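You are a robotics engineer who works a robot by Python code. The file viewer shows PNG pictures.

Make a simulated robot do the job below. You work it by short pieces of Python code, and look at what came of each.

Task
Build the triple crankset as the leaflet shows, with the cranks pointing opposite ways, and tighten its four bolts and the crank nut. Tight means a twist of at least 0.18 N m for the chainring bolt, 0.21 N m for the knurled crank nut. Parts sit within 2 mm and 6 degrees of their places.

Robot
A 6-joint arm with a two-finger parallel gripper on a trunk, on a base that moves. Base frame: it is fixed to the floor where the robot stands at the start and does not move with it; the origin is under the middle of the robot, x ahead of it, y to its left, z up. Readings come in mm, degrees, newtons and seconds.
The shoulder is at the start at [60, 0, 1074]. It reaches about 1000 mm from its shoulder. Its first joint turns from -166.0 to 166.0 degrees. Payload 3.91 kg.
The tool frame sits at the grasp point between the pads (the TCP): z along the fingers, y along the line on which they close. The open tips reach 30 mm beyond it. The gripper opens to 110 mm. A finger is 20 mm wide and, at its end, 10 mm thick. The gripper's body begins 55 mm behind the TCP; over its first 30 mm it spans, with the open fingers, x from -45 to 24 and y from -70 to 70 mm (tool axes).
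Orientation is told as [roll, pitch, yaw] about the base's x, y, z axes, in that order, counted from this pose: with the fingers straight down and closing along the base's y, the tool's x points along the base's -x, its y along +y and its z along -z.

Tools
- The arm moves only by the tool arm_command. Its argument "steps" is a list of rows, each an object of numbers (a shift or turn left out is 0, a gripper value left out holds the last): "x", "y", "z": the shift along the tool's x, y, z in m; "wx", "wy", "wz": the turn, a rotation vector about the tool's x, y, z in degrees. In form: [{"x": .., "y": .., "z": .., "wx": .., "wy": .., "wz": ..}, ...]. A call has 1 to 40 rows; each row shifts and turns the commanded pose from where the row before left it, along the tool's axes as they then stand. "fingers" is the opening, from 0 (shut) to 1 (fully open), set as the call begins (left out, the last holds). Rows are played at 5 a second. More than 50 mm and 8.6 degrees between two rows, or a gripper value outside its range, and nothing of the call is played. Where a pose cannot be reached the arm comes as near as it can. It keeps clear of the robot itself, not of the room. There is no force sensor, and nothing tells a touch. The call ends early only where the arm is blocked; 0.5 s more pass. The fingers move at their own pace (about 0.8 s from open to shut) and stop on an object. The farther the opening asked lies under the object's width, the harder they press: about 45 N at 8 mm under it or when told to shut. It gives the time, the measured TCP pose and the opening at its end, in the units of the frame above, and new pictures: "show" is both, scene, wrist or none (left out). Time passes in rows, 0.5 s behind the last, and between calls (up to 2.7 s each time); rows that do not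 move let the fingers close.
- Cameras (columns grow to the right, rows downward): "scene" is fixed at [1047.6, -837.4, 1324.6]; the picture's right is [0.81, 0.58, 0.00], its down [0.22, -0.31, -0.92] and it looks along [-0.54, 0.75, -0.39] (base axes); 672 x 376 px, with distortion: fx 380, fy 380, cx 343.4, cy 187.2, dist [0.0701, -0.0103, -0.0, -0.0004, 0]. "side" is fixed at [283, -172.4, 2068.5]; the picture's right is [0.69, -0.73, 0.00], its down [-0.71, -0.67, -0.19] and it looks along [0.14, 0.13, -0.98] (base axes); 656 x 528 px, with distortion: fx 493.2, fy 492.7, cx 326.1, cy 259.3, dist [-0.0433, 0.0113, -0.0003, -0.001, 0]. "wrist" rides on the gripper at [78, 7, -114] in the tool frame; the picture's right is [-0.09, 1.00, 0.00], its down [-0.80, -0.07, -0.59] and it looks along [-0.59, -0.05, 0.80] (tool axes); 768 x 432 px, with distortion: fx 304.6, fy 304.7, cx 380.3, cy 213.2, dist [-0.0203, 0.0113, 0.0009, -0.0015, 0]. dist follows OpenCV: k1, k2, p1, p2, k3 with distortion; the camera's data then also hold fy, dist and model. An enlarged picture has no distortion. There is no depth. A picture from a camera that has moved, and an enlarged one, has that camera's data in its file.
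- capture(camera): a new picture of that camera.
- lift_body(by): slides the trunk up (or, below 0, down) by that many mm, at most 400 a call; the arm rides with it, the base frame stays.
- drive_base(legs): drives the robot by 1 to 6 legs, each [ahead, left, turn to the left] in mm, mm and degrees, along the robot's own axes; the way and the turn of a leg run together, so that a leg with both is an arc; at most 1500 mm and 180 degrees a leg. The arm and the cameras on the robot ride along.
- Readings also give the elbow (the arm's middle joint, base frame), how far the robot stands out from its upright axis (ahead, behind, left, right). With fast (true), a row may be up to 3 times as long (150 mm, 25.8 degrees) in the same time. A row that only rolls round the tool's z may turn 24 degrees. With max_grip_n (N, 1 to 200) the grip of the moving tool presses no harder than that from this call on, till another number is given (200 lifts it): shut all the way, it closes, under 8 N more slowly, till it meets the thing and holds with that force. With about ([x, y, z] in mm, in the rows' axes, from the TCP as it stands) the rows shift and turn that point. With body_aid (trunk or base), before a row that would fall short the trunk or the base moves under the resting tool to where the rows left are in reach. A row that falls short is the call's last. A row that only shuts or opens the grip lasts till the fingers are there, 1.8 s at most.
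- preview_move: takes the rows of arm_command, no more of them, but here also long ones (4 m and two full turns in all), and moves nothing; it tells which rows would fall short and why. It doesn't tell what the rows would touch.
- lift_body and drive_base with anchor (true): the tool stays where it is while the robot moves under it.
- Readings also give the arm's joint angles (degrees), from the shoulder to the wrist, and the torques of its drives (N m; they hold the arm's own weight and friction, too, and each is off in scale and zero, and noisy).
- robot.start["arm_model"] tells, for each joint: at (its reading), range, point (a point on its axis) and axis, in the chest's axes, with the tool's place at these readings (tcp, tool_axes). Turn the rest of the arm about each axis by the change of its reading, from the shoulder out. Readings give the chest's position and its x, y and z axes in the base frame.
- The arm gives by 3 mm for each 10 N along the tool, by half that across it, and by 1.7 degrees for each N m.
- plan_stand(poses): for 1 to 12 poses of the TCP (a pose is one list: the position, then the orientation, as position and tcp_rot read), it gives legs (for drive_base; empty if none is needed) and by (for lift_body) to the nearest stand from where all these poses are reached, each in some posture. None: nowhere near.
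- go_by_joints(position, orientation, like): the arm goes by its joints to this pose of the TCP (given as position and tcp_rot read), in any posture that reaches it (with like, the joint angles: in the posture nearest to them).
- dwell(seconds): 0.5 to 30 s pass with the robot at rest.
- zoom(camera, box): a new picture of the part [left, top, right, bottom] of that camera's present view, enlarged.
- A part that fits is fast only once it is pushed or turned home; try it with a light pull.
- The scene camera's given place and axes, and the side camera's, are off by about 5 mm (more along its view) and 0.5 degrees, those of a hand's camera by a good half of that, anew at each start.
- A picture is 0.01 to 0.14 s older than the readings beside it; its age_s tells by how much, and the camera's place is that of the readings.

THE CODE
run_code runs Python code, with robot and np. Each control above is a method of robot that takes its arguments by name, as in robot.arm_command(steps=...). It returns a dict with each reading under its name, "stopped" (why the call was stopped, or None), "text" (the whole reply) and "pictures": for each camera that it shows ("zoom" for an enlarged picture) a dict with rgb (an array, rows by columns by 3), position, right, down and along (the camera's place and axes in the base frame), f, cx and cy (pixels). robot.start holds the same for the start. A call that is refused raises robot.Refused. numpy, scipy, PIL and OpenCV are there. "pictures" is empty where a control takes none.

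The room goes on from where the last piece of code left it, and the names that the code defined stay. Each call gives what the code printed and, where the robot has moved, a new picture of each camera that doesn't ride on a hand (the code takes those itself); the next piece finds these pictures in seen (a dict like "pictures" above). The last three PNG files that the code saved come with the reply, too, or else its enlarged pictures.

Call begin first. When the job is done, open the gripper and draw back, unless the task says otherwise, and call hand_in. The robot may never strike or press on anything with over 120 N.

Request:
begin()

```text
The code runs in /workdir/runs/start0.
clock: 0.0
position: [171.8, 434.1, 1248.9]
tcp_rot: [-0.1, -0.1, 0.1]
finger_gap: 110.2
joint angles: [-83.7, 17.5, 0.0, 71.5, 0.0, 90.9, 83.7]
joint torques: [0.49, -13.88, -0.48, -9.63, -0.73, -0.15, 0.11]
elbow: [68.8, 81.2, 1501.3]
trunk travel left (down, up): [-489.0, 51.0]
robot x, y, heading: [-4.0, -0.8, 0.1]
stands out: [280.0, 280.0, 504.0, 280.0]
chest position: [-0.4, 1.7, 1074.0]
chest axes: [[1.0, 0.0, 0.0003], [0.0, 1.0, -0.0012], [-0.0003, 0.0012, 1.0]]
at 0 s; pictures: scene, side
```

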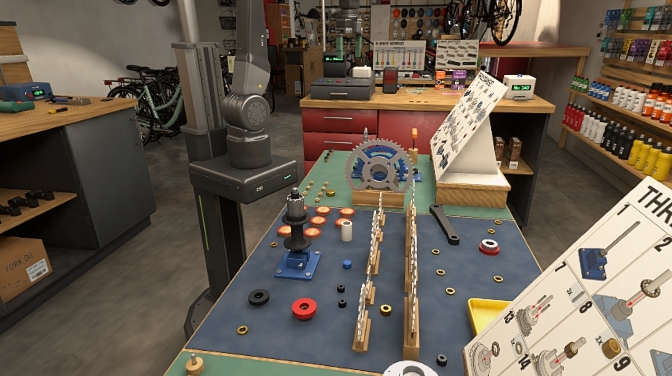

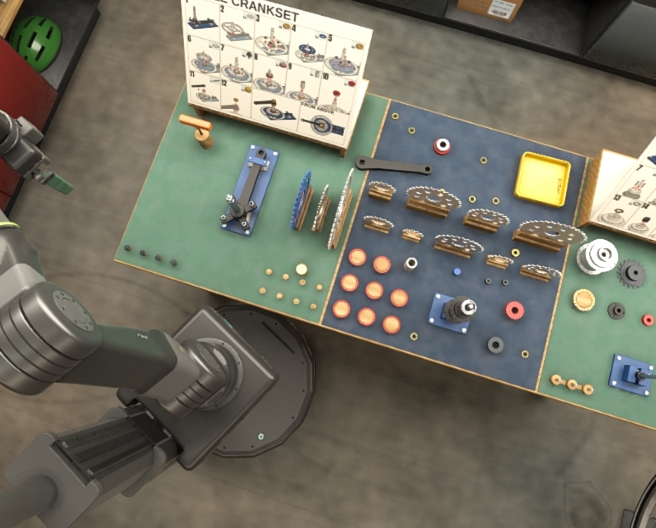

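```python
import numpy as np, json
from PIL import Image
print({k:(v if k!='pictures' else list(v)) for k,v in robot.start.items()})
r=robot.zoom(camera="side", box=[170,0,390,160])
print(r.keys()); print({k:v for k,v in r['pictures']['zoom'].items() if k!='rgb'}, r['pictures']['zoom']['rgb'].shape)
Image.fromarray(r['pictures']['zoom']['rgb']).save('a.png')
r=robot.zoom(camera="side", box=[110,100,370,330])
Image.fromarray(r['pictures']['zoom']['rgb']).save('b.png')
r=robot.capture(camera="wrist")
Image.fromarray(r['pictures']['wrist']['rgb']).save('c.png')
print({k:v for k,v in r['pictures']['wrist'].items() if k!='rgb'})
```

```text
{'stopped': None, 'text': 'clock: 0.0\nposition: [171.8, 434.1, 1248.9]\ntcp_rot: [-0.1, -0.1, 0.1]\nfinger_gap: 110.2\njoint angles: [-83.7, 17.5, 0.0, 71.5, 0.0, 90.9, 83.7]\njoint torques: [0.49, -13.88, -0.48, -9.63, -0.73, -0.15, 0.11]\nelbow: [68.8, 81.2, 1501.3]\ntrunk travel left (down, up): [-489.0, 51.0]\nrobot x, y, heading: [-4.0, -0.8, 0.1]\nstands out: [280.0, 280.0, 504.0, 280.0]\nchest position: [-0.4, 1.7, 1074.0]\nchest axes: [[1.0, 0.0, 0.0003], [0.0, 1.0, -0.0012], [-0.0003, 0.0012, 1.0]]', 'clock': 0.0, 'position': [171.8, 434.1, 1248.9], 'tcp_rot': [-0.1, -0.1, 0.1], 'finger_gap': 110.2, 'joint angles': [-83.7, 17.5, 0.0, 71.5, 0.0, 90.9, 83.7], 'joint torques': [0.49, -13.88, -0.48, -9.63, -0.73, -0.15, 0.11], 'elbow': [68.8, 81.2, 1501.3], 'trunk travel left (down, up)': [-489.0, 51.0], 'robot x, y, heading': [-4.0, -0.8, 0.1], 'stands out': [280.0, 280.0, 504.0, 280.0], 'chest position': [-0.4, 1.7, 1074.0], 'chest axes': [[1.0, 0.0, 0.0003], [0.0, 1.0, -0.0012], [-0.0003, 0.0012, 1.0]], 'pictures': ['scene', 'wrist', 'side'], 'arm_model': {'at': [-83.68, 17.54, 0.0, 71.52, 0.0, 90.93, 83.68], 'range': [[-164.0, 164.0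], [-84.0, 118.0], [0.0, 0.0], [2.0, 152.0], [-164.0, 164.0], [-115.0, 115.0], [-172.0, 172.0]], 'point': [[60.3, -1.1, -179.9], [60.3, -1.3, 0.1], [64.6, 37.2, 123.1], [69.4, 79.6, 425.3], [82.2, 194.9, 377.3], [173.8, 431.1, 381.6], [173.8, 431.1, 311.6]], 'axis': [[-0.0003, 0.0012, -1.0], [-0.9939, 0.1101, 0.0004], [0.0, 0.0, 0.0], [-0.9939, 0.1101, 0.0004], [0.11, 0.9938, 0.0176], [-0.9939, 0.1101, 0.0004], [-0.0002, 0.0014, -1.0]], 'slides': [False, False, False, False, False, False, False], 'tcp': [173.8, 431.3, 176.6], 'tool_axes': [[-1.0, -0.0001, 0.0002], [-0.0001, 1.0, 0.0014], [-0.0002, 0.0014, -1.0]]}}
dict_keys(['stopped', 'text', '2.94 times; it has an f, cx and cy of its own', 'pictures'])
{'position': array([ 283. , -172.4, 2068.5]), 'right': array([ 0.6874, -0.7262,  0.    ]), 'down': array([-0.713 , -0.6749, -0.1903]), 'along': array([ 0.1382,  0.1308, -0.9817]), 'f': 1451.2, 'cx': 465.1, 'cy': 797.2, 'age_s': 0.013} (527, 656, 3)
{'position': array([  94.6,  441.2, 1362.2]), 'right': array([ 0.0869,  0.9962, -0.0027]), 'down': array([ 0.8007, -0.0682,  0.5952]), 'along': array([ 0.5928, -0.0538, -0.8035]), 'f': 304.6, 'cx': 380.3, 'cy': 213.2, 'fy': 304.7, 'dist': array([-0.0203,  0.0113,  0.0009, -0.0015,  0.    ]), 'model': 'radial', 'age_s': 0.03}
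at 0 s; pictures: a.png, b.png, c.png
```

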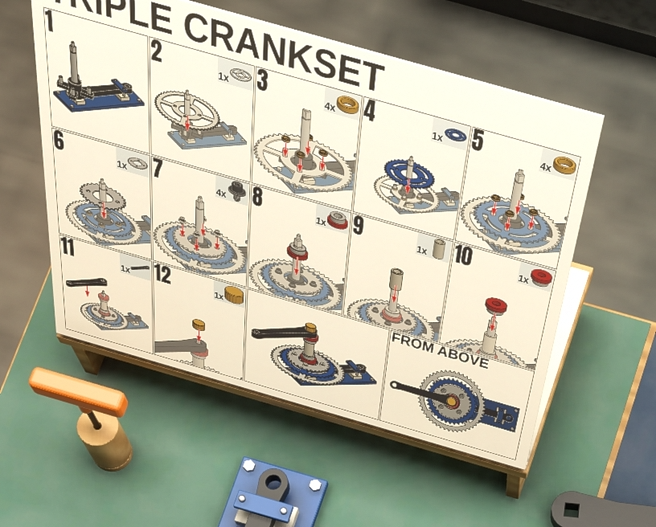

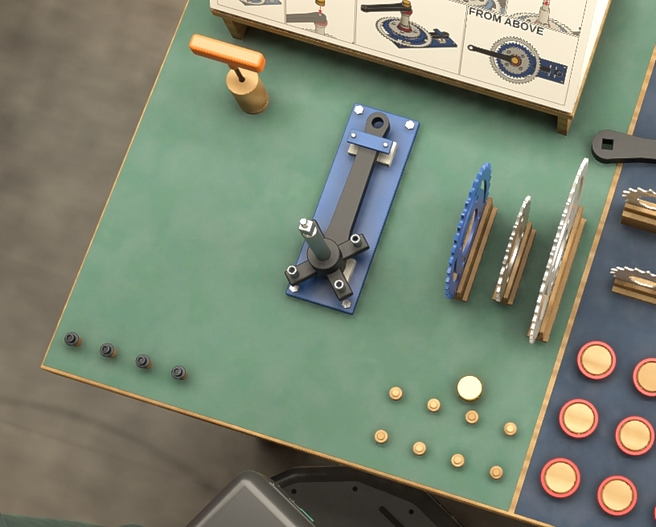

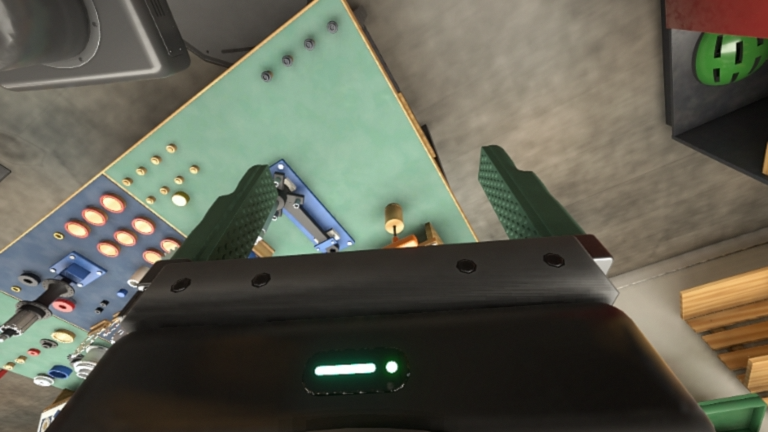

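```python
def Z(cam,box,name=None):
    r=robot.zoom(camera=cam, box=[int(b) for b in box])
    p=r['pictures']['zoom']
    if name: Image.fromarray(p['rgb']).save(name)
    return p
Z('side',[180,0,290,88],'a.png');Z('side',[265,10,375,98],'b.png');Z('side',[180,55,290,143],'c.png');
```

```text
at 0 s; pictures: a.png, b.png, c.png
```

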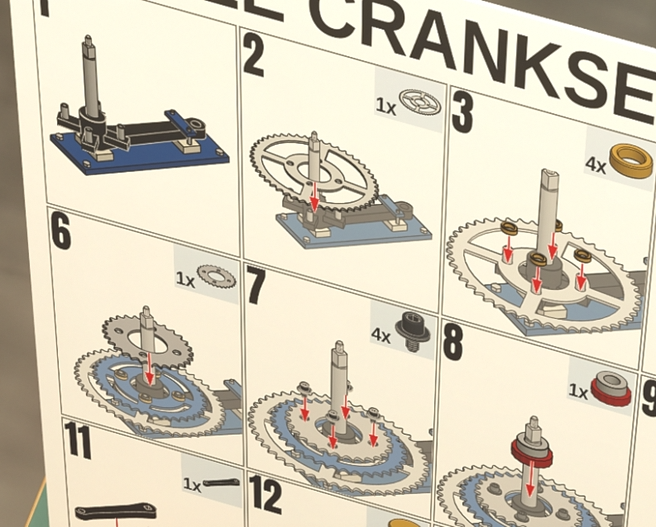

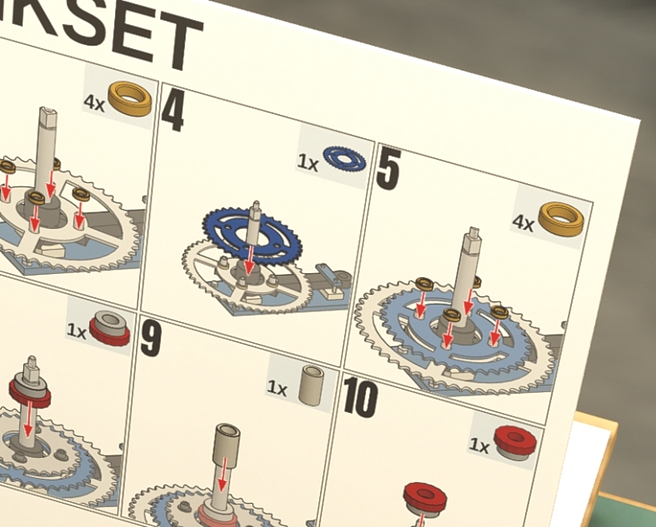

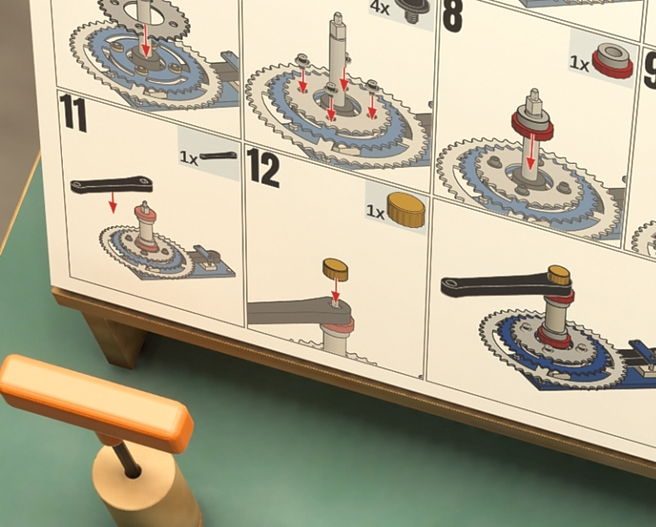

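```python
Z('side',[265,65,375,153],'a.png');Z('side',[340,95,600,304],'b.png');Z('side',[320,220,580,429],'c.png');
```

```text
at 0 s; pictures: a.png, b.png, c.png
```

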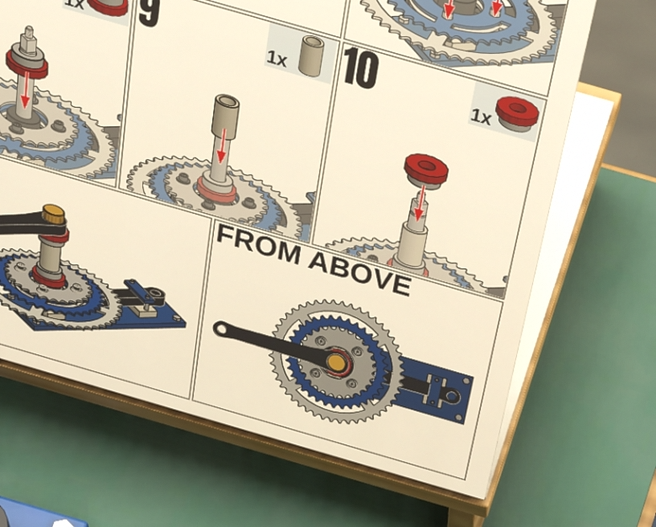

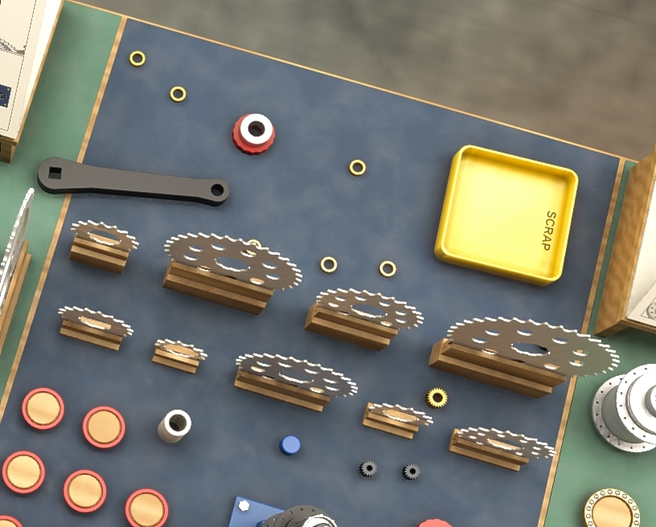

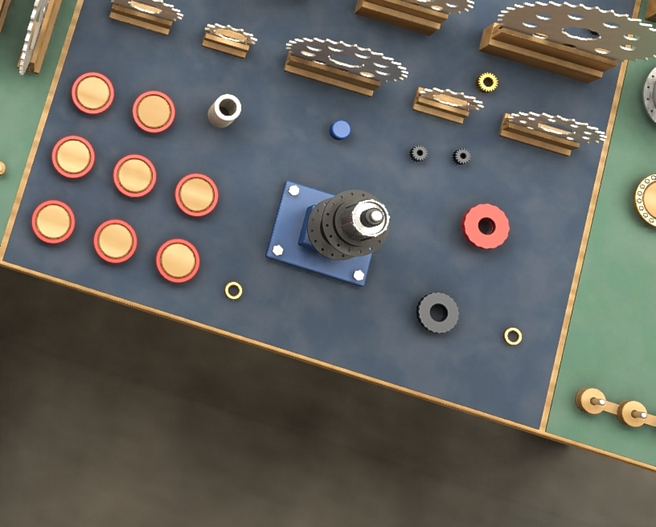

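```python
Z('side',[245,240,345,320],'a.png');Z('scene',[280,130,440,220],'b.png');Z('scene',[400,190,540,310],'c.png');
```

```text
at 0 s; pictures: a.png, b.png, c.png
```

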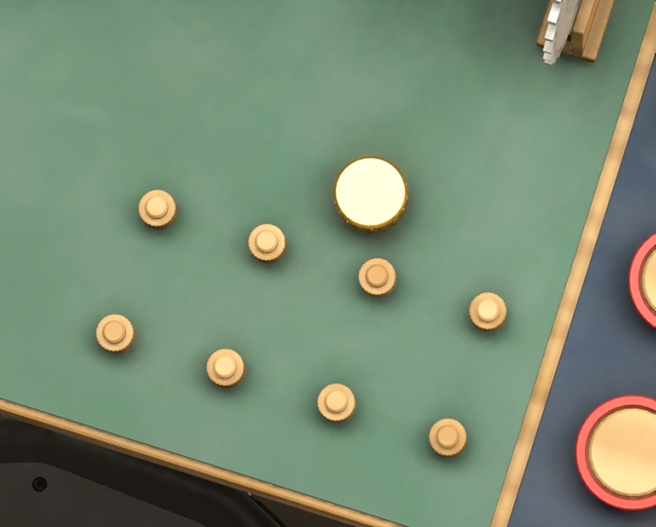

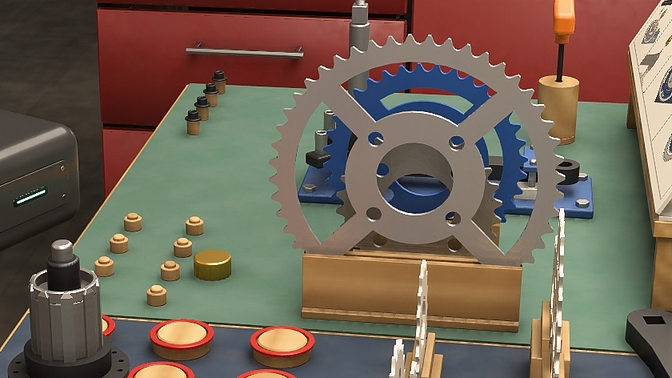

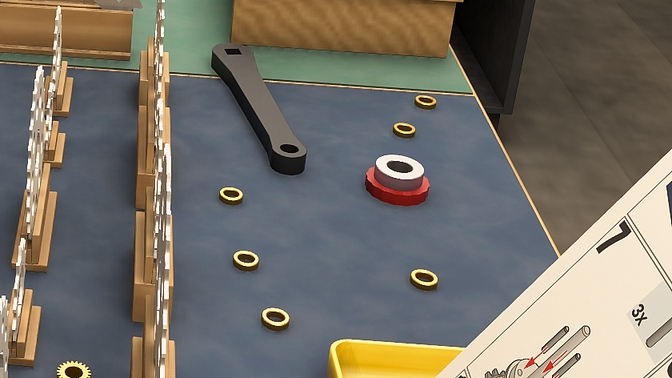

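```python
Z('side',[200,135,320,245],'a.png');Z('scene',[220,190,400,345],'b.png');Z('side',[370,100,480,190],'c.png');
```

```text
at 0 s; pictures: a.png, b.png, c.png
```

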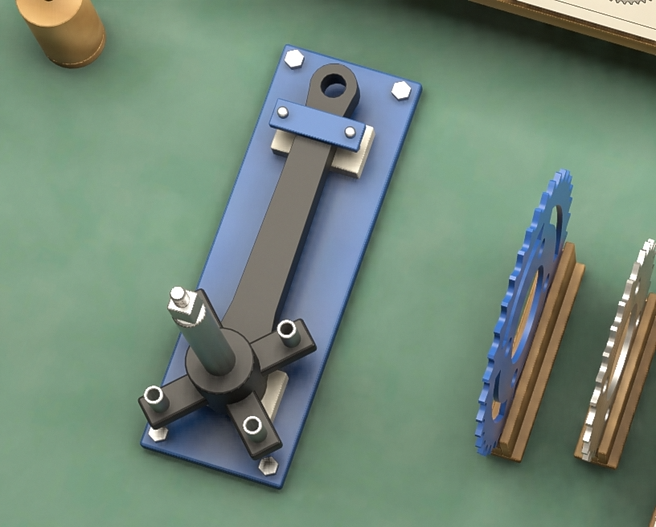

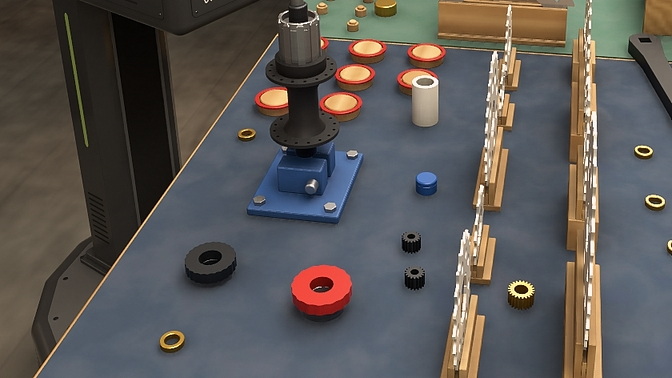

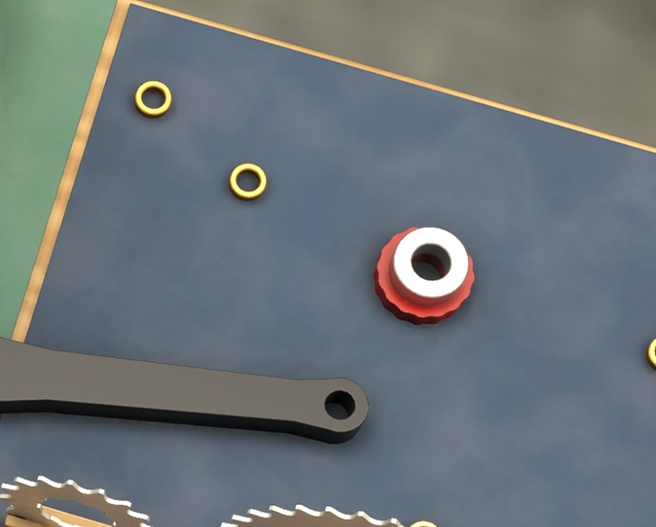

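```python
import time, cv2
from scipy.spatial.transform import Rotation as Rot
def camR(p): return np.array([p['right'],p['down'],p['along']]).T
def ray(p,u,v):
    fy=p.get('fy',p['f'])
    if 'dist' in p and p['dist'] is not None:
        K=np.array([[p['f'],0,p['cx']],[0,fy,p['cy']],[0,0,1.]])
        x,y=cv2.undistortPoints(np.array([[[u,v]]],float),K,np.array(p['dist'],float))[0,0]
    else: x,y=(u-p['cx'])/p['f'],(v-p['cy'])/fy
    d=camR(p)@np.array([x,y,1.]); return np.array(p['position'],float), d/np.linalg.norm(d)
def onz(p,u,v,z):
    o,d=ray(p,u,v); return o+d*(z-o[2])/d[2]
def proj(p,P):
    P=np.atleast_2d(np.array(P,float)); c=(P-p['position'])@camR(p)
    x=c[:,0]/c[:,2]; y=c[:,1]/c[:,2]
    if 'dist' in p and p['dist'] is not None:
        k1,k2,p1,p2,k3=p['dist']; r2=x*x+y*y; rad=1+k1*r2+k2*r2**2+k3*r2**3
        x,y=x*rad+2*p1*x*y+p2*(r2+2*x*x), y*rad+p1*(r2+2*y*y)+2*p2*x*y
    return np.stack([p['f']*x+p['cx'],p.get('fy',p['f'])*y+p['cy']],1)
def tri(obs):
    A=np.zeros((3,3));b=np.zeros(3);rs=[]
    for p,u,v in obs:
        o,d=ray(p,u,v); M=np.eye(3)-np.outer(d,d); A+=M;b+=M@o;rs.append((o,M))
    P=np.linalg.solve(A,b); return P,[round(float(np.linalg.norm(M@(P-o))),2) for o,M in rs]
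np.set_printoptions(precision=2,suppress=True,linewidth=150)
s1=Z('side',[370,100,480,190]); c1=Z('scene',[400,190,540,310]); s2=Z('side',[245,240,345,320]); c2=Z('scene',[280,130,440,220]); s3=Z('side',[200,135,320,245]); c3=Z('scene',[220,190,400,345]); s4=Z('side',[320,220,580,429]); s5=Z('side',[110,100,370,330]);s6=Z('side',[340,95,600,304])
print('sp',tri([(s1,153,97),(c1,426,100)]),tri([(s1,248,180),(c1,404,128)]))
print('cup',tri([(s1,431,262),(c1,400,166)]))
print('crank eye',tri([(s1,340,404),(c1,289,149)]))
print('nut',tri([(s2,371,191),(c2,212,257)]))
print('sp',tri([(s4,513,336),(c3,172,339)]),tri([(s4,234,290),(c3,247,132)]))
print('cup2',tri([(s4,486,226),(c3,322,285)]))
print('sleeve',tri([(s4,227,106),(c3,425,81)]))
print('spindle top',tri([(s3,178,294),(c2,360,0)]))
print('bolt', tri([(s5,72,339),(c2,219,72)]),tri([(s5,179,372),(c2,193,111)]))
print('corner', tri([(s5,42,367),(c2,190,84)]))
```

```text
sp (array([860.16, 121.66, 856.79]), [2.52, 2.52]) (array([859.35,  62.74, 856.81]), [2.68, 2.68])
cup (array([879.38, -25.74, 871.88]), [2.29, 2.29])
crank eye (array([802.62, -40.15, 866.96]), [2.61, 2.61])
nut (array([391.49,  14.23, 863.18]), [2.04, 2.04])
sp (array([ 616.14, -525.03,  855.09]), [0.27, 0.27]) (array([ 462.15, -298.75,  855.29]), [0.83, 0.83])
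cup2 (array([ 676.02, -435.2 ,  869.63]), [0.71, 0.71])
sleeve (array([ 583.78, -172.77,  894.05]), [2.16, 2.16])
spindle top (array([ 383.4 ,  224.37, 1011.58]), [3.28, 3.28])
bolt (array([130.67, 366.15, 872.85]), [1.54, 1.54]) (array([185.84, 254.33, 872.7 ]), [1.66, 1.66])
corner (array([ 83.85, 377.9 , 849.1 ]), [0.87, 0.87])
at 0 s; pictures: 023_zoom.png, 024_zoom.png, 025_zoom.png
```

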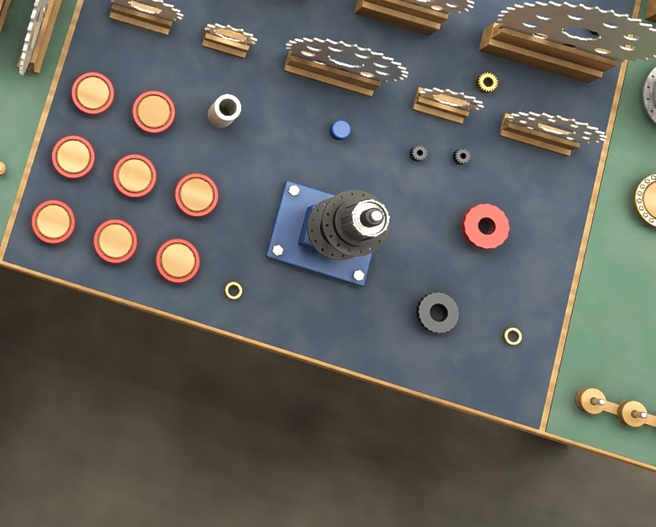

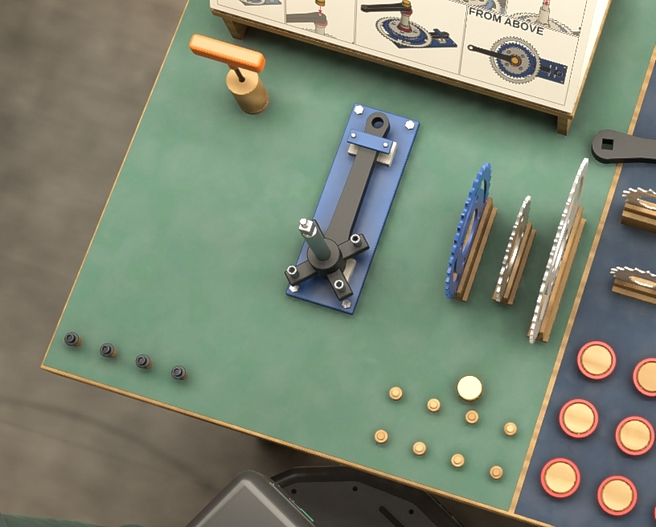

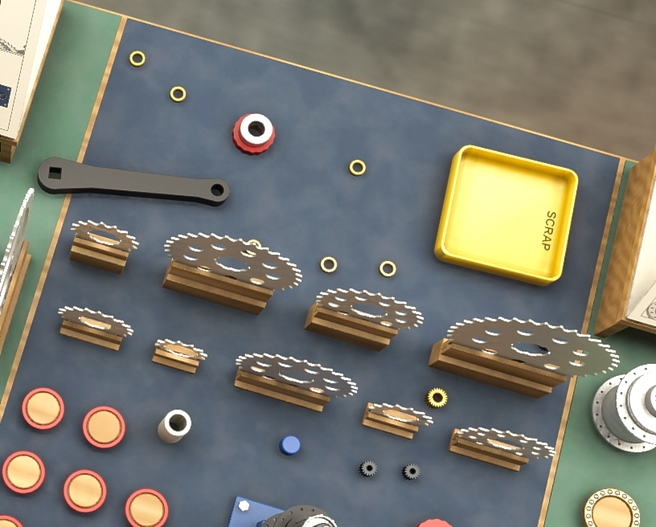

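```python
th=np.radians(26.2)
eu=np.array([np.cos(th),np.sin(th),0]); ev=np.array([-np.sin(th),np.cos(th),0]); ez=np.array([0,0,1.])
def W(u,v,z): return u*eu+v*ev+z*ez
def UV(P): P=np.array(P); return np.array([P@eu,P@ev,P[2]])
def ortho(p,u0,u1,v0,v1,z,s=1.0):
    # image: right = -v, up = +u
    us=np.arange(u1,u0,-1/s); vs=np.arange(v1,v0,-1/s)
    VV,UU=np.meshgrid(vs,us); P=UU[...,None]*eu+VV[...,None]*ev+z*ez
    q=proj(p,P.reshape(-1,3)).reshape(UU.shape+(2,)).astype(np.float32)
    return cv2.remap(p['rgb'],q[...,0],q[...,1],cv2.INTER_LINEAR)
sd=robot.capture(camera='side')['pictures']['side']
im=ortho(sd,100,950,-900,400,850,1.0).copy()
for u in range(100,950,100):
    cv2.line(im,(0,950-u),(im.shape[1],950-u),(255,255,0),1); cv2.putText(im,str(u),(2,948-u),0,0.45,(255,255,255),1)
for v in range(-900,400,100):
    cv2.line(im,(400-v,0),(400-v,im.shape[0]),(255,255,0),1); cv2.putText(im,str(v),(402-v,12),0,0.45,(255,255,255),1)
Image.fromarray(im).save('a.png')
print(UV([383.4,224.4,1011]))
AM=robot.start['arm_model']
R0=np.diag([-1.,1,-1])
def rpy2R(r): return Rot.from_euler('xyz',r,degrees=True).as_matrix()@R0
def R2rpy(R): return Rot.from_matrix(R@R0).as_euler('xyz',degrees=True)
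print(robot.plan_stand(poses=[[860,121,880,0,0,0],[383,224,900,0,0,0],[616,-525,880,0,0,0],[130,366,880,0,0,0],[879,-25,880,0,0,0]])['text'])
```

```text
[ 443.08   32.07 1011.  ]
legs: [[225.0, 0.0, 0.0]]
by: -100.0
at 0 s; pictures: scene, side, a.png
```

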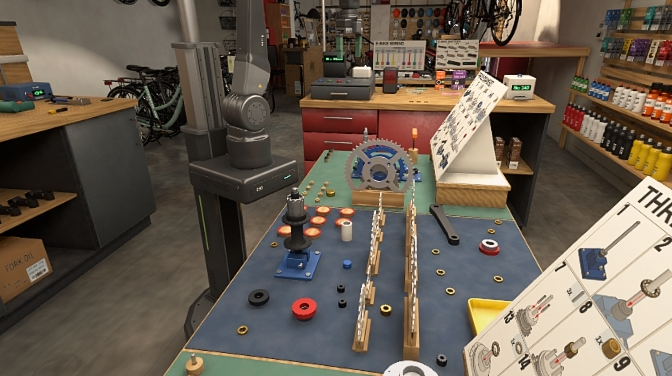

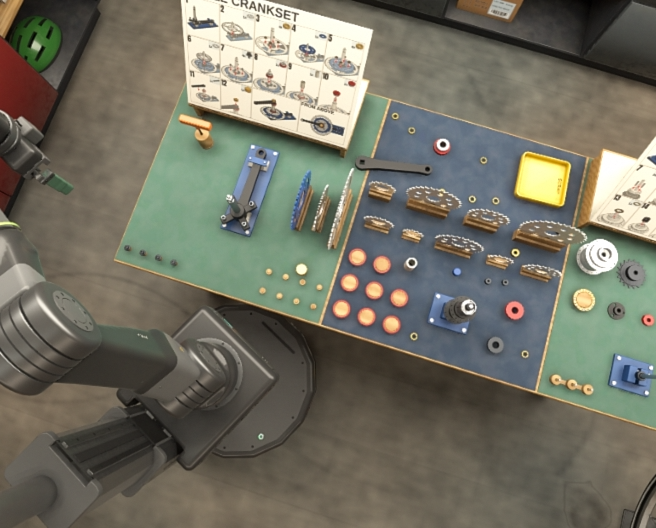

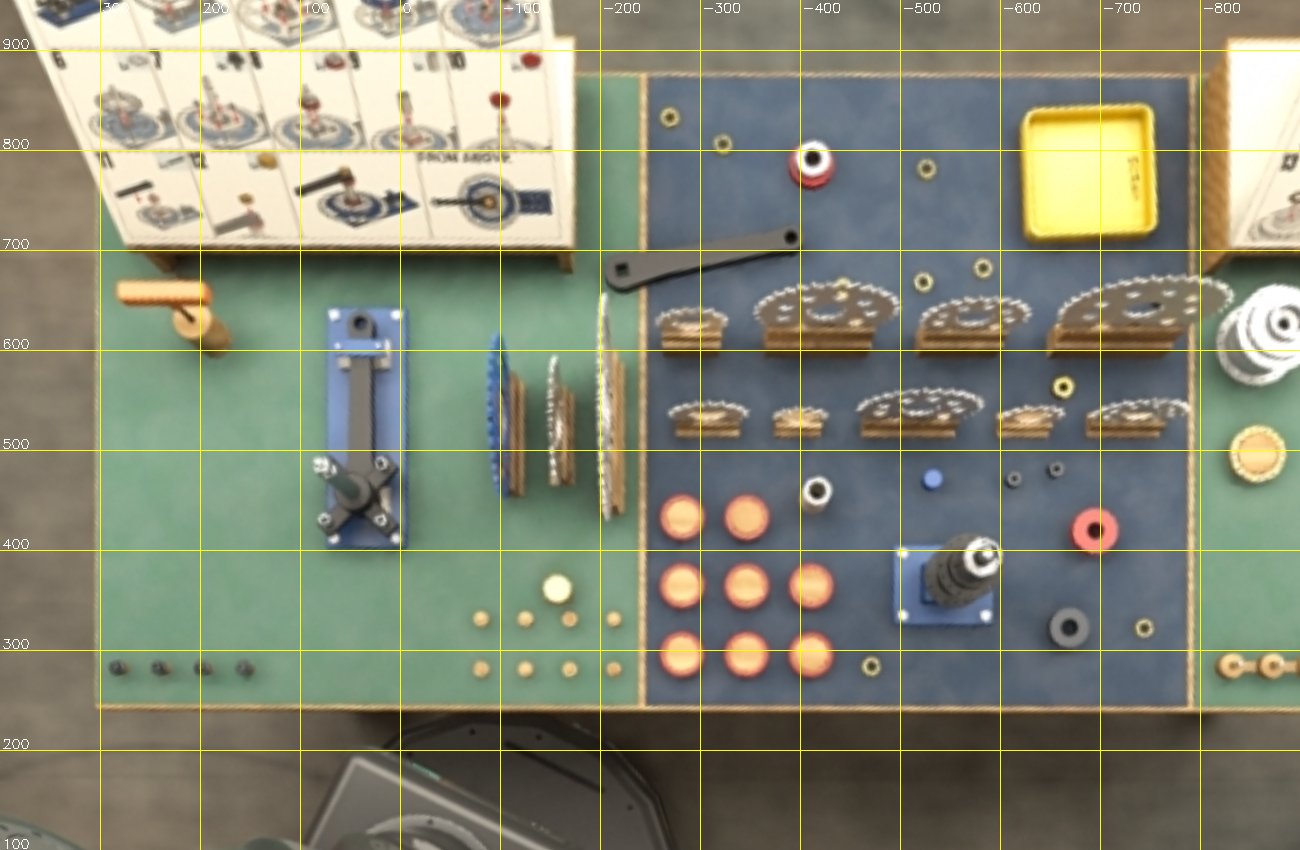

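```python
from scipy.optimize import least_squares
ax=np.array(AM['axis'],float); pt=np.array(AM['point'],float); q0=np.array(AM['at'],float); rng=np.array(AM['range'],float)
T0=np.eye(4); T0[:3,:3]=np.array(AM['tool_axes']).T; T0[:3,3]=AM['tcp']
S={'last':robot.start}
def chestT():
    r=S['last']; T=np.eye(4); T[:3,:3]=np.array(r['chest axes']).T; T[:3,3]=r['chest position']; return T
def fk(q,C=None,pts=False):
    T=(chestT() if C is None else C).copy(); out=[]
    for i in range(7):
        out.append(T[:3,:3]@pt[i]+T[:3,3])
        if i==2: continue
        R=Rot.from_rotvec(ax[i]/np.linalg.norm(ax[i])*np.radians(q[i]-q0[i])).as_matrix()
        M=np.eye(4);M[:3,:3]=R;M[:3,3]=pt[i]-R@pt[i]; T=T@M
    T=T@T0
    return (T,np.array(out)) if pts else T
idx=[0,1,3,4,5,6]
def ik(P,R,qi=None,C=None):
    qi=np.array(S['last']['joint angles'] if qi is None else qi,float)
    def f(x):
        q=np.zeros(7);q[idx]=x;T=fk(q,C)
        return np.r_[T[:3,3]-P,200*Rot.from_matrix(T[:3,:3]@R.T).as_rotvec()]
    s=least_squares(f,qi[idx],method='lm'); q=np.zeros(7);q[idx]=s.x
    ok=np.linalg.norm(s.fun)<0.5 and all(rng[i,0]<=q[i]<=rng[i,1] for i in idx)
    return q,ok
def cur():
    r=S['last']; return np.array(r['position'],float), rpy2R(r['tcp_rot'])
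S['P'],S['R']=cur(); S['g']=1.0
def rows_to(P0,Ra,P1,Rb,step=30,astep=6):
    rv=Rot.from_matrix(Ra.T@Rb).as_rotvec(); ang=np.degrees(np.linalg.norm(rv))
    n=int(max(1,np.ceil(np.linalg.norm(P1-P0)/step-1e-6),np.ceil(ang/astep-1e-6)))
    rows=[];Rc=Ra
    for i in range(n):
        d=Rc.T@(P1-P0)/n/1000; w=np.degrees(rv)/n
        rows.append(dict(x=float(d[0]),y=float(d[1]),z=float(d[2]),wx=float(w[0]),wy=float(w[1]),wz=float(w[2])))
        Rc=Rc@Rot.from_rotvec(rv/n).as_matrix()
    return rows
def Rdown(yawT):  # yaw relative to table frame
    return rpy2R([0,0,np.degrees(th)+yawT])
P1=W(380,32,1150);R1=Rdown(0)
print(ik(P1,R1))
print(robot.preview_move(steps=rows_to(S['P'],S['R'],P1,R1))['text'])
```

```text
(array([-47.63,   5.92,   0.  , 100.89,   0.  ,  73.19,  21.43]), True)
every row is in reach
at 0 s; pictures: scene, side
```

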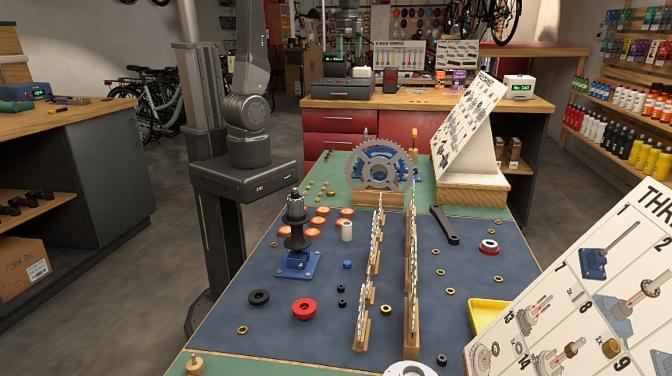

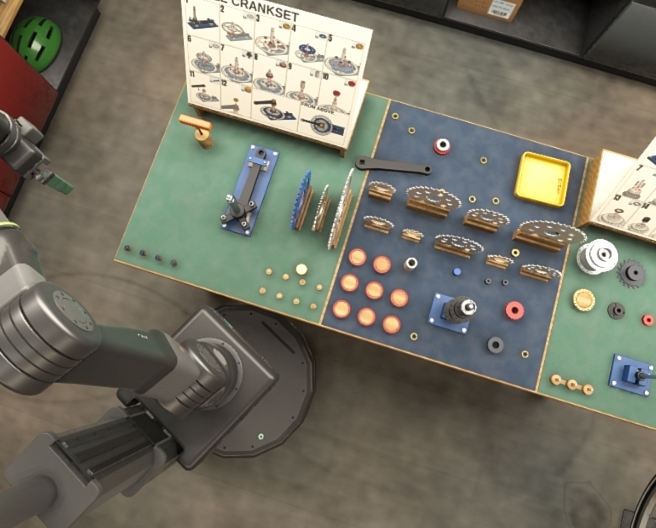

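```python
LOG=[]
def cmd(rows,**kw):
    r=robot.arm_command(steps=rows,**kw); S['last']=r
    LOG.append({k:v for k,v in r.items() if k not in('pictures','text')})
    if r['stopped']:
        print('STOPPED:',r['stopped']); print(r['text']); S['P'],S['R']=cur()
    return r
def status(tag=''):
    r=S['last'];P,R=cur()
    print(tag,'uvz',UV(P),'err',UV(P-S['P']),'rerr',UV(np.degrees(Rot.from_matrix(R@S['R'].T).as_rotvec())),'gap',r['finger_gap'],'q',np.array(r['joint angles'])[idx],'t',r['clock'])
class Stop(Exception): pass
def path(wps,step=30,astep=6,quiet=False,**kw):
    rows=[];P,R=S['P'],S['R']
    for (P1,R1) in wps:
        R1=R if R1 is None else R1; P1=P if P1 is None else np.array(P1,float)
        rows+=rows_to(P,R,P1,R1,step,astep);P,R=P1,R1
    S['P'],S['R']=P,R
    for i in range(0,len(rows),40):
        r=cmd(rows[i:i+40],**kw)
        if r['stopped']: status('stopped'); raise Stop(r['stopped'])
    if not quiet: status()
    return r
def go(P=None,R=None,**kw): return path([(P,R)],**kw)
def rel(du=0,dv=0,dz=0,**kw): return go(S['P']+W(du,dv,dz),**kw)
def grip(mm,n=1,**kw):
    r=cmd([dict(x=0.)]*n,fingers=float(np.clip(mm/110,0,1)),**kw); print('gap',r['finger_gap']); return r
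def cap(name=None,cam='wrist'):
    p=robot.capture(camera=cam)['pictures'][cam]; p['tcp']=cur()
    if name: Image.fromarray(p['rgb']).save(name)
    return p
def ZW(box,name=None):
    p=Z('wrist',box,name); p['tcp']=cur(); return p
r=go(W(380,32,1150),Rdown(0)); print(r['text'])
w=cap('a.png')
```

```text
uvz [ 381.97   28.37 1150.4 ] err [ 1.97 -3.63  0.4 ] rerr [ 0.2  0.2 -0.1] gap 110.2 q [-46.9   6.1 100.5   0.3  73.5  20.8] t 2.7
clock: 2.7
position: [330.2, 194.1, 1150.4]
tcp_rot: [0.2, 0.2, 26.1]
finger_gap: 110.2
joint angles: [-46.9, 6.1, 0.0, 100.5, 0.3, 73.5, 20.8]
joint torques: [0.22, -7.52, -0.6, -8.63, -0.75, -0.05, 0.14]
elbow: [56.4, -2.2, 1506.6]
joints allow a turn about the tool's z of: [150.0, -190.0]
trunk travel left (down, up): [-489.0, 51.0]
robot x, y, heading: [-4.0, -0.8, 0.1]
stands out: [381.0, 280.0, 292.0, 280.0]
chest position: [0.0, 1.0, 1073.5]
chest axes: [[1.0, 0.0, -0.0001], [0.0, 1.0, -0.0005], [0.0001, 0.0005, 1.0]]
at 3 s; pictures: scene, side, a.png
```

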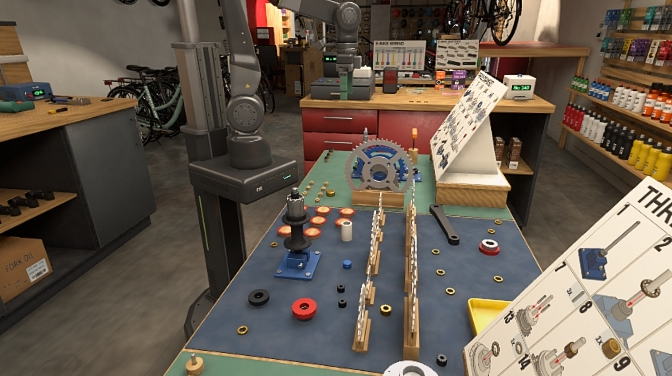

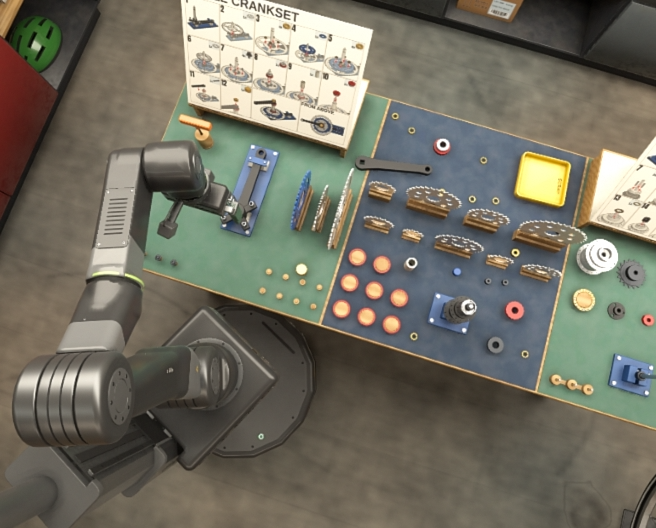

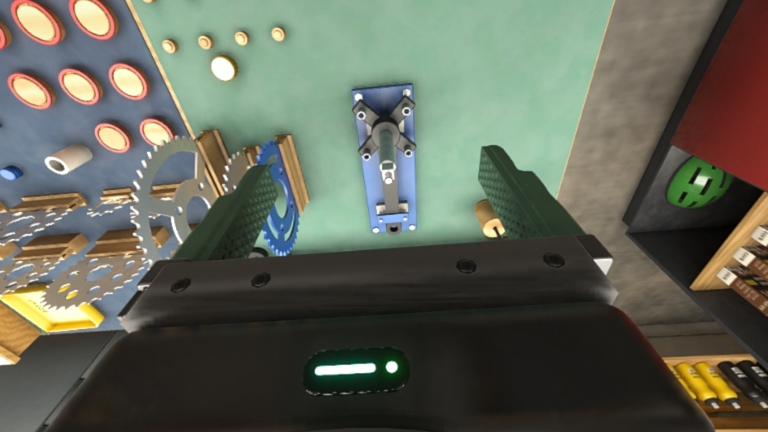

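```python
def ZP(P,wpx=128,name=None,cam='wrist',base=None):
    b=base or cap(cam=cam); u,v=proj(b,P)[0]; H,Wd=b['rgb'].shape[:2]; h=wpx*H/Wd
    l=int(round(np.clip(u-wpx/2,0,Wd-wpx))); t=int(round(np.clip(v-h/2,0,H-h)))
    p=Z(cam,[l,t,l+wpx,t+int(round(h))],name); p['tcp']=cur(); p['cam']=cam; return p
go(W(380,32,1100)); 
go(W(360,32,1060)); 
A1=ZP(W(443,32,930),256,'a.png'); print({k:v for k,v in A1.items() if k!='rgb'})
rel(du=10);rel(du=-10);rel(dv=10);rel(dv=-10);rel(dz=10);rel(dz=-10)
cap('b.png');
```

```text
uvz [ 382.05   30.79 1100.8 ] err [ 2.05 -1.21  0.8 ] rerr [-0.1  0.2 -0.3] gap 110.2 q [-47.2   9.6 105.8   0.1  64.6  21.2] t 4.2
 uvz [ 360.1    29.44 1060.3 ] err [ 0.1  -2.56  0.3 ] rerr [-0.1  0.2 -0.3] gap 110.2 q [-48.6  11.  112.5   0.1  56.7  22.6] t 5.0
{'position': array([ 238.4,  157.2, 1173.6]), 'right': array([-0.36,  0.93, -0.  ]), 'down': array([0.75, 0.29, 0.59]), 'along': array([ 0.55,  0.21, -0.81]), 'f': 908.7, 'cx': 347.8, 'cy': 266.5, 'age_s': 0.016, 'tcp': (array([ 310.1,  185.4, 1060.3]), array([[-0.9 , -0.44, -0.  ],
       [-0.44,  0.9 , -0.  ],
       [ 0.  , -0.  , -1.  ]])), 'cam': 'wrist'}
 uvz [ 371.05   29.29 1059.3 ] err [ 1.05 -2.71 -0.7 ] rerr [-0.1  0.2 -0.3] gap 110.2 q [-47.8  12.3 111.    0.1  56.9  21.8] t 5.7
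 uvz [ 360.49   30.25 1061.3 ] err [ 0.49 -1.75  1.3 ] rerr [-0.1  0.1 -0.3] gap 110.2 q [-48.6  10.9 112.4   0.1  56.8  22.6] t 6.2
 uvz [ 359.93   41.56 1061.  ] err [-0.07 -0.44  1.  ] rerr [-0.2  0.2 -0.3] gap 110.2 q [-50.5  11.2 112.2   0.   56.8  24.5] t 6.8
 uvz [ 359.15   29.79 1060.7 ] err [-0.85 -2.21  0.7 ] rerr [ 0.   0.2 -0.3] gap 110.2 q [-48.6  10.9 112.6   0.2  56.7  22.5] t 7.4
 uvz [ 358.78   31.53 1069.8 ] err [-1.22 -0.47 -0.2 ] rerr [-0.1  0.1 -0.3] gap 110.2 q [-48.8   9.7 111.7   0.1  58.7  22.8] t 8.0
 uvz [ 360.4    31.19 1060.8 ] err [ 0.4  -0.81  0.8 ] rerr [-0.1  0.2 -0.3] gap 110.2 q [-48.7  10.9 112.4   0.1  56.9  22.7] t 8.7
at 9 s; pictures: scene, side, a.png, b.png
```

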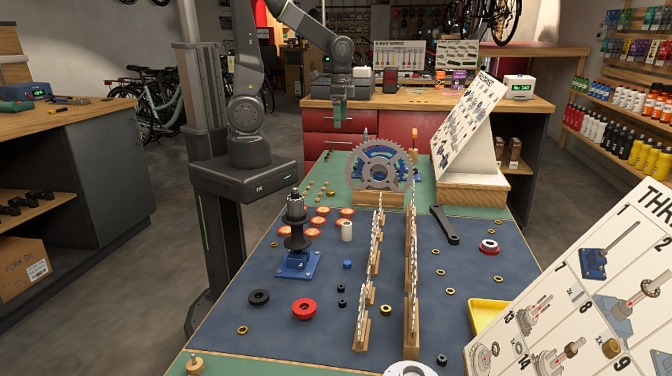

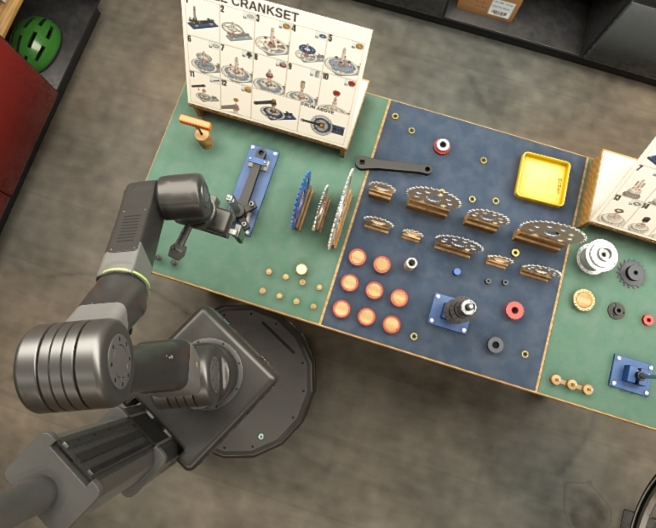

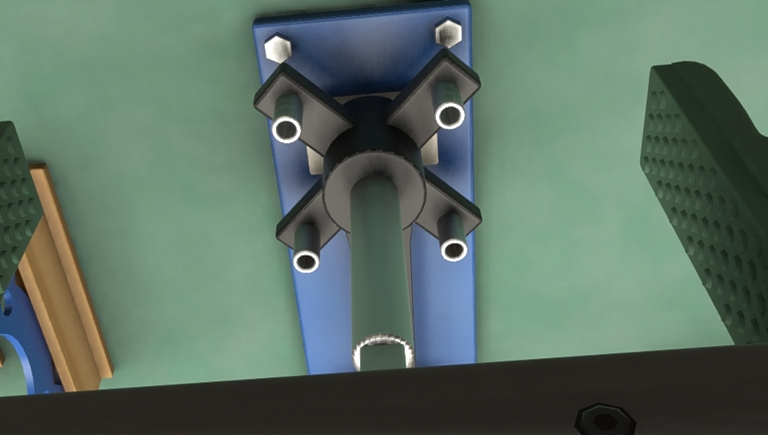

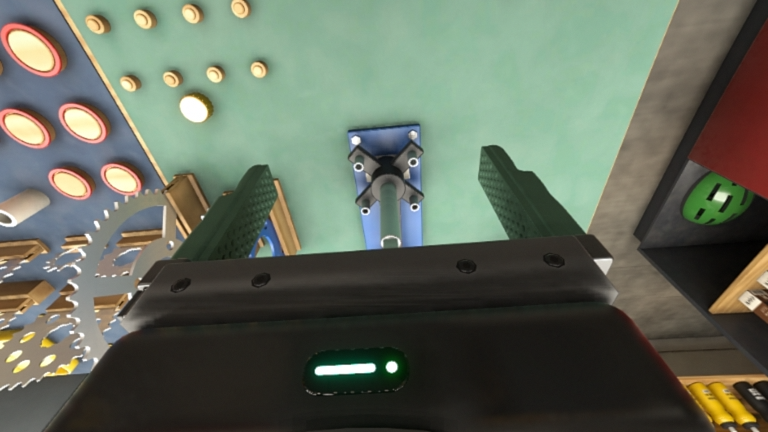

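```python
def fwd(yawT): a=np.radians(yawT); return W(np.cos(a),np.sin(a),0)
def tag(p):
    p['cmd']=(S['P'].copy(),S['R'].copy()); p['q']=np.array(S['last']['joint angles']); return p
SP=W(443,32,0); CAL=[]
for yaw,d,z in [(0,83,1060),(40,70,1060),(85,70,1060),(130,60,1065),(85,20,1075),(0,20,1075),(-45,70,1060),(-90,70,1060),(-90,20,1075),(0,120,1100)]:
    go(SP-d*fwd(yaw)+z*ez,Rdown(yaw),astep=8)
    b=tag(cap()); z_=tag(ZP(W(443,32,900),160,base=b)); CAL.append((b,z_))
def sheet(ims,name,cols=3,scale=0.6):
    ims=[cv2.resize(i,(int(768*scale),int(432*scale)),interpolation=cv2.INTER_AREA) for i in ims]
    while len(ims)%cols: ims.append(np.zeros_like(ims[0]))
    Image.fromarray(np.vstack([np.hstack(ims[i:i+cols]) for i in range(0,len(ims),cols)])).save(name)
sheet([c[1]['rgb'] for c in CAL],'a.png'); sheet([c[0]['rgb'] for c in CAL],'b.png')
```

```text
uvz [ 360.58   31.1  1060.9 ] err [ 0.58 -0.9   0.9 ] rerr [-0.1  0.2 -0.3] gap 110.2 q [-48.7  10.9 112.4   0.1  56.9  22.7] t 8.9
 uvz [ 390.75  -15.4  1059.4 ] err [ 1.37 -2.4  -0.6 ] rerr [-0.13  0.15  0.1 ] gap 110.2 q [-39.4  14.  109.    0.   57.1 -26.9] t 10.6
 uvz [ 437.98  -37.86 1059.4 ] err [ 1.08 -0.13 -0.6 ] rerr [0.01 0.1  0.  ] gap 110.2 q [-33.9  19.6 101.9   0.2  58.6 -77.3] t 12.4
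 uvz [ 480.87  -16.61 1064.7 ] err [-0.7  -2.65 -0.3 ] rerr [0.15 0.13 0.1 ] gap 110.2 q [ -36.3   24.2   94.5    0.2   61.5 -120. ] t 14.6
 uvz [ 442.23   11.76 1075.5 ] err [ 0.97 -0.31  0.5 ] rerr [-0.09  0.11 -0.  ] gap 110.2 q [-41.3  18.9  99.9  -0.1  61.4 -69.8] t 16.4
 uvz [ 422.29   31.72 1075.6 ] err [-0.71 -0.28  0.6 ] rerr [ 0.1 -0.1  0. ] gap 110.2 q [-45.1  16.8 102.4  -0.1  60.7  18.9] t 19.1
 uvz [ 392.44   77.5  1061.1 ] err [-1.07 -4.    1.1 ] rerr [-0.07  0.21 -0.1 ] gap 110.2 q [-53.8  16.1 106.2   0.1  57.7  72.6] t 21.4
 uvz [ 444.92  101.72 1060.6 ] err [ 1.92 -0.28  0.6 ] rerr [-0.2  0.3 -0.4] gap 110.2 q [-53.4  22.6  97.7   0.   60.  117.6] t 23.0
 uvz [ 442.34   50.49 1075.3 ] err [-0.66 -1.51  0.3 ] rerr [-0.1  0.2 -0.1] gap 110.2 q [-46.8  19.7  98.7   0.   61.9 110.8] t 24.0
 uvz [ 323.46   30.41 1100.2 ] err [ 0.46 -1.59  0.2 ] rerr [ 0.   0.1 -0.4] gap 110.2 q [-51.9   1.9 113.5  -0.1  64.7  26.1] t 27.4
at 27 s; pictures: scene, side, a.png, b.png
```

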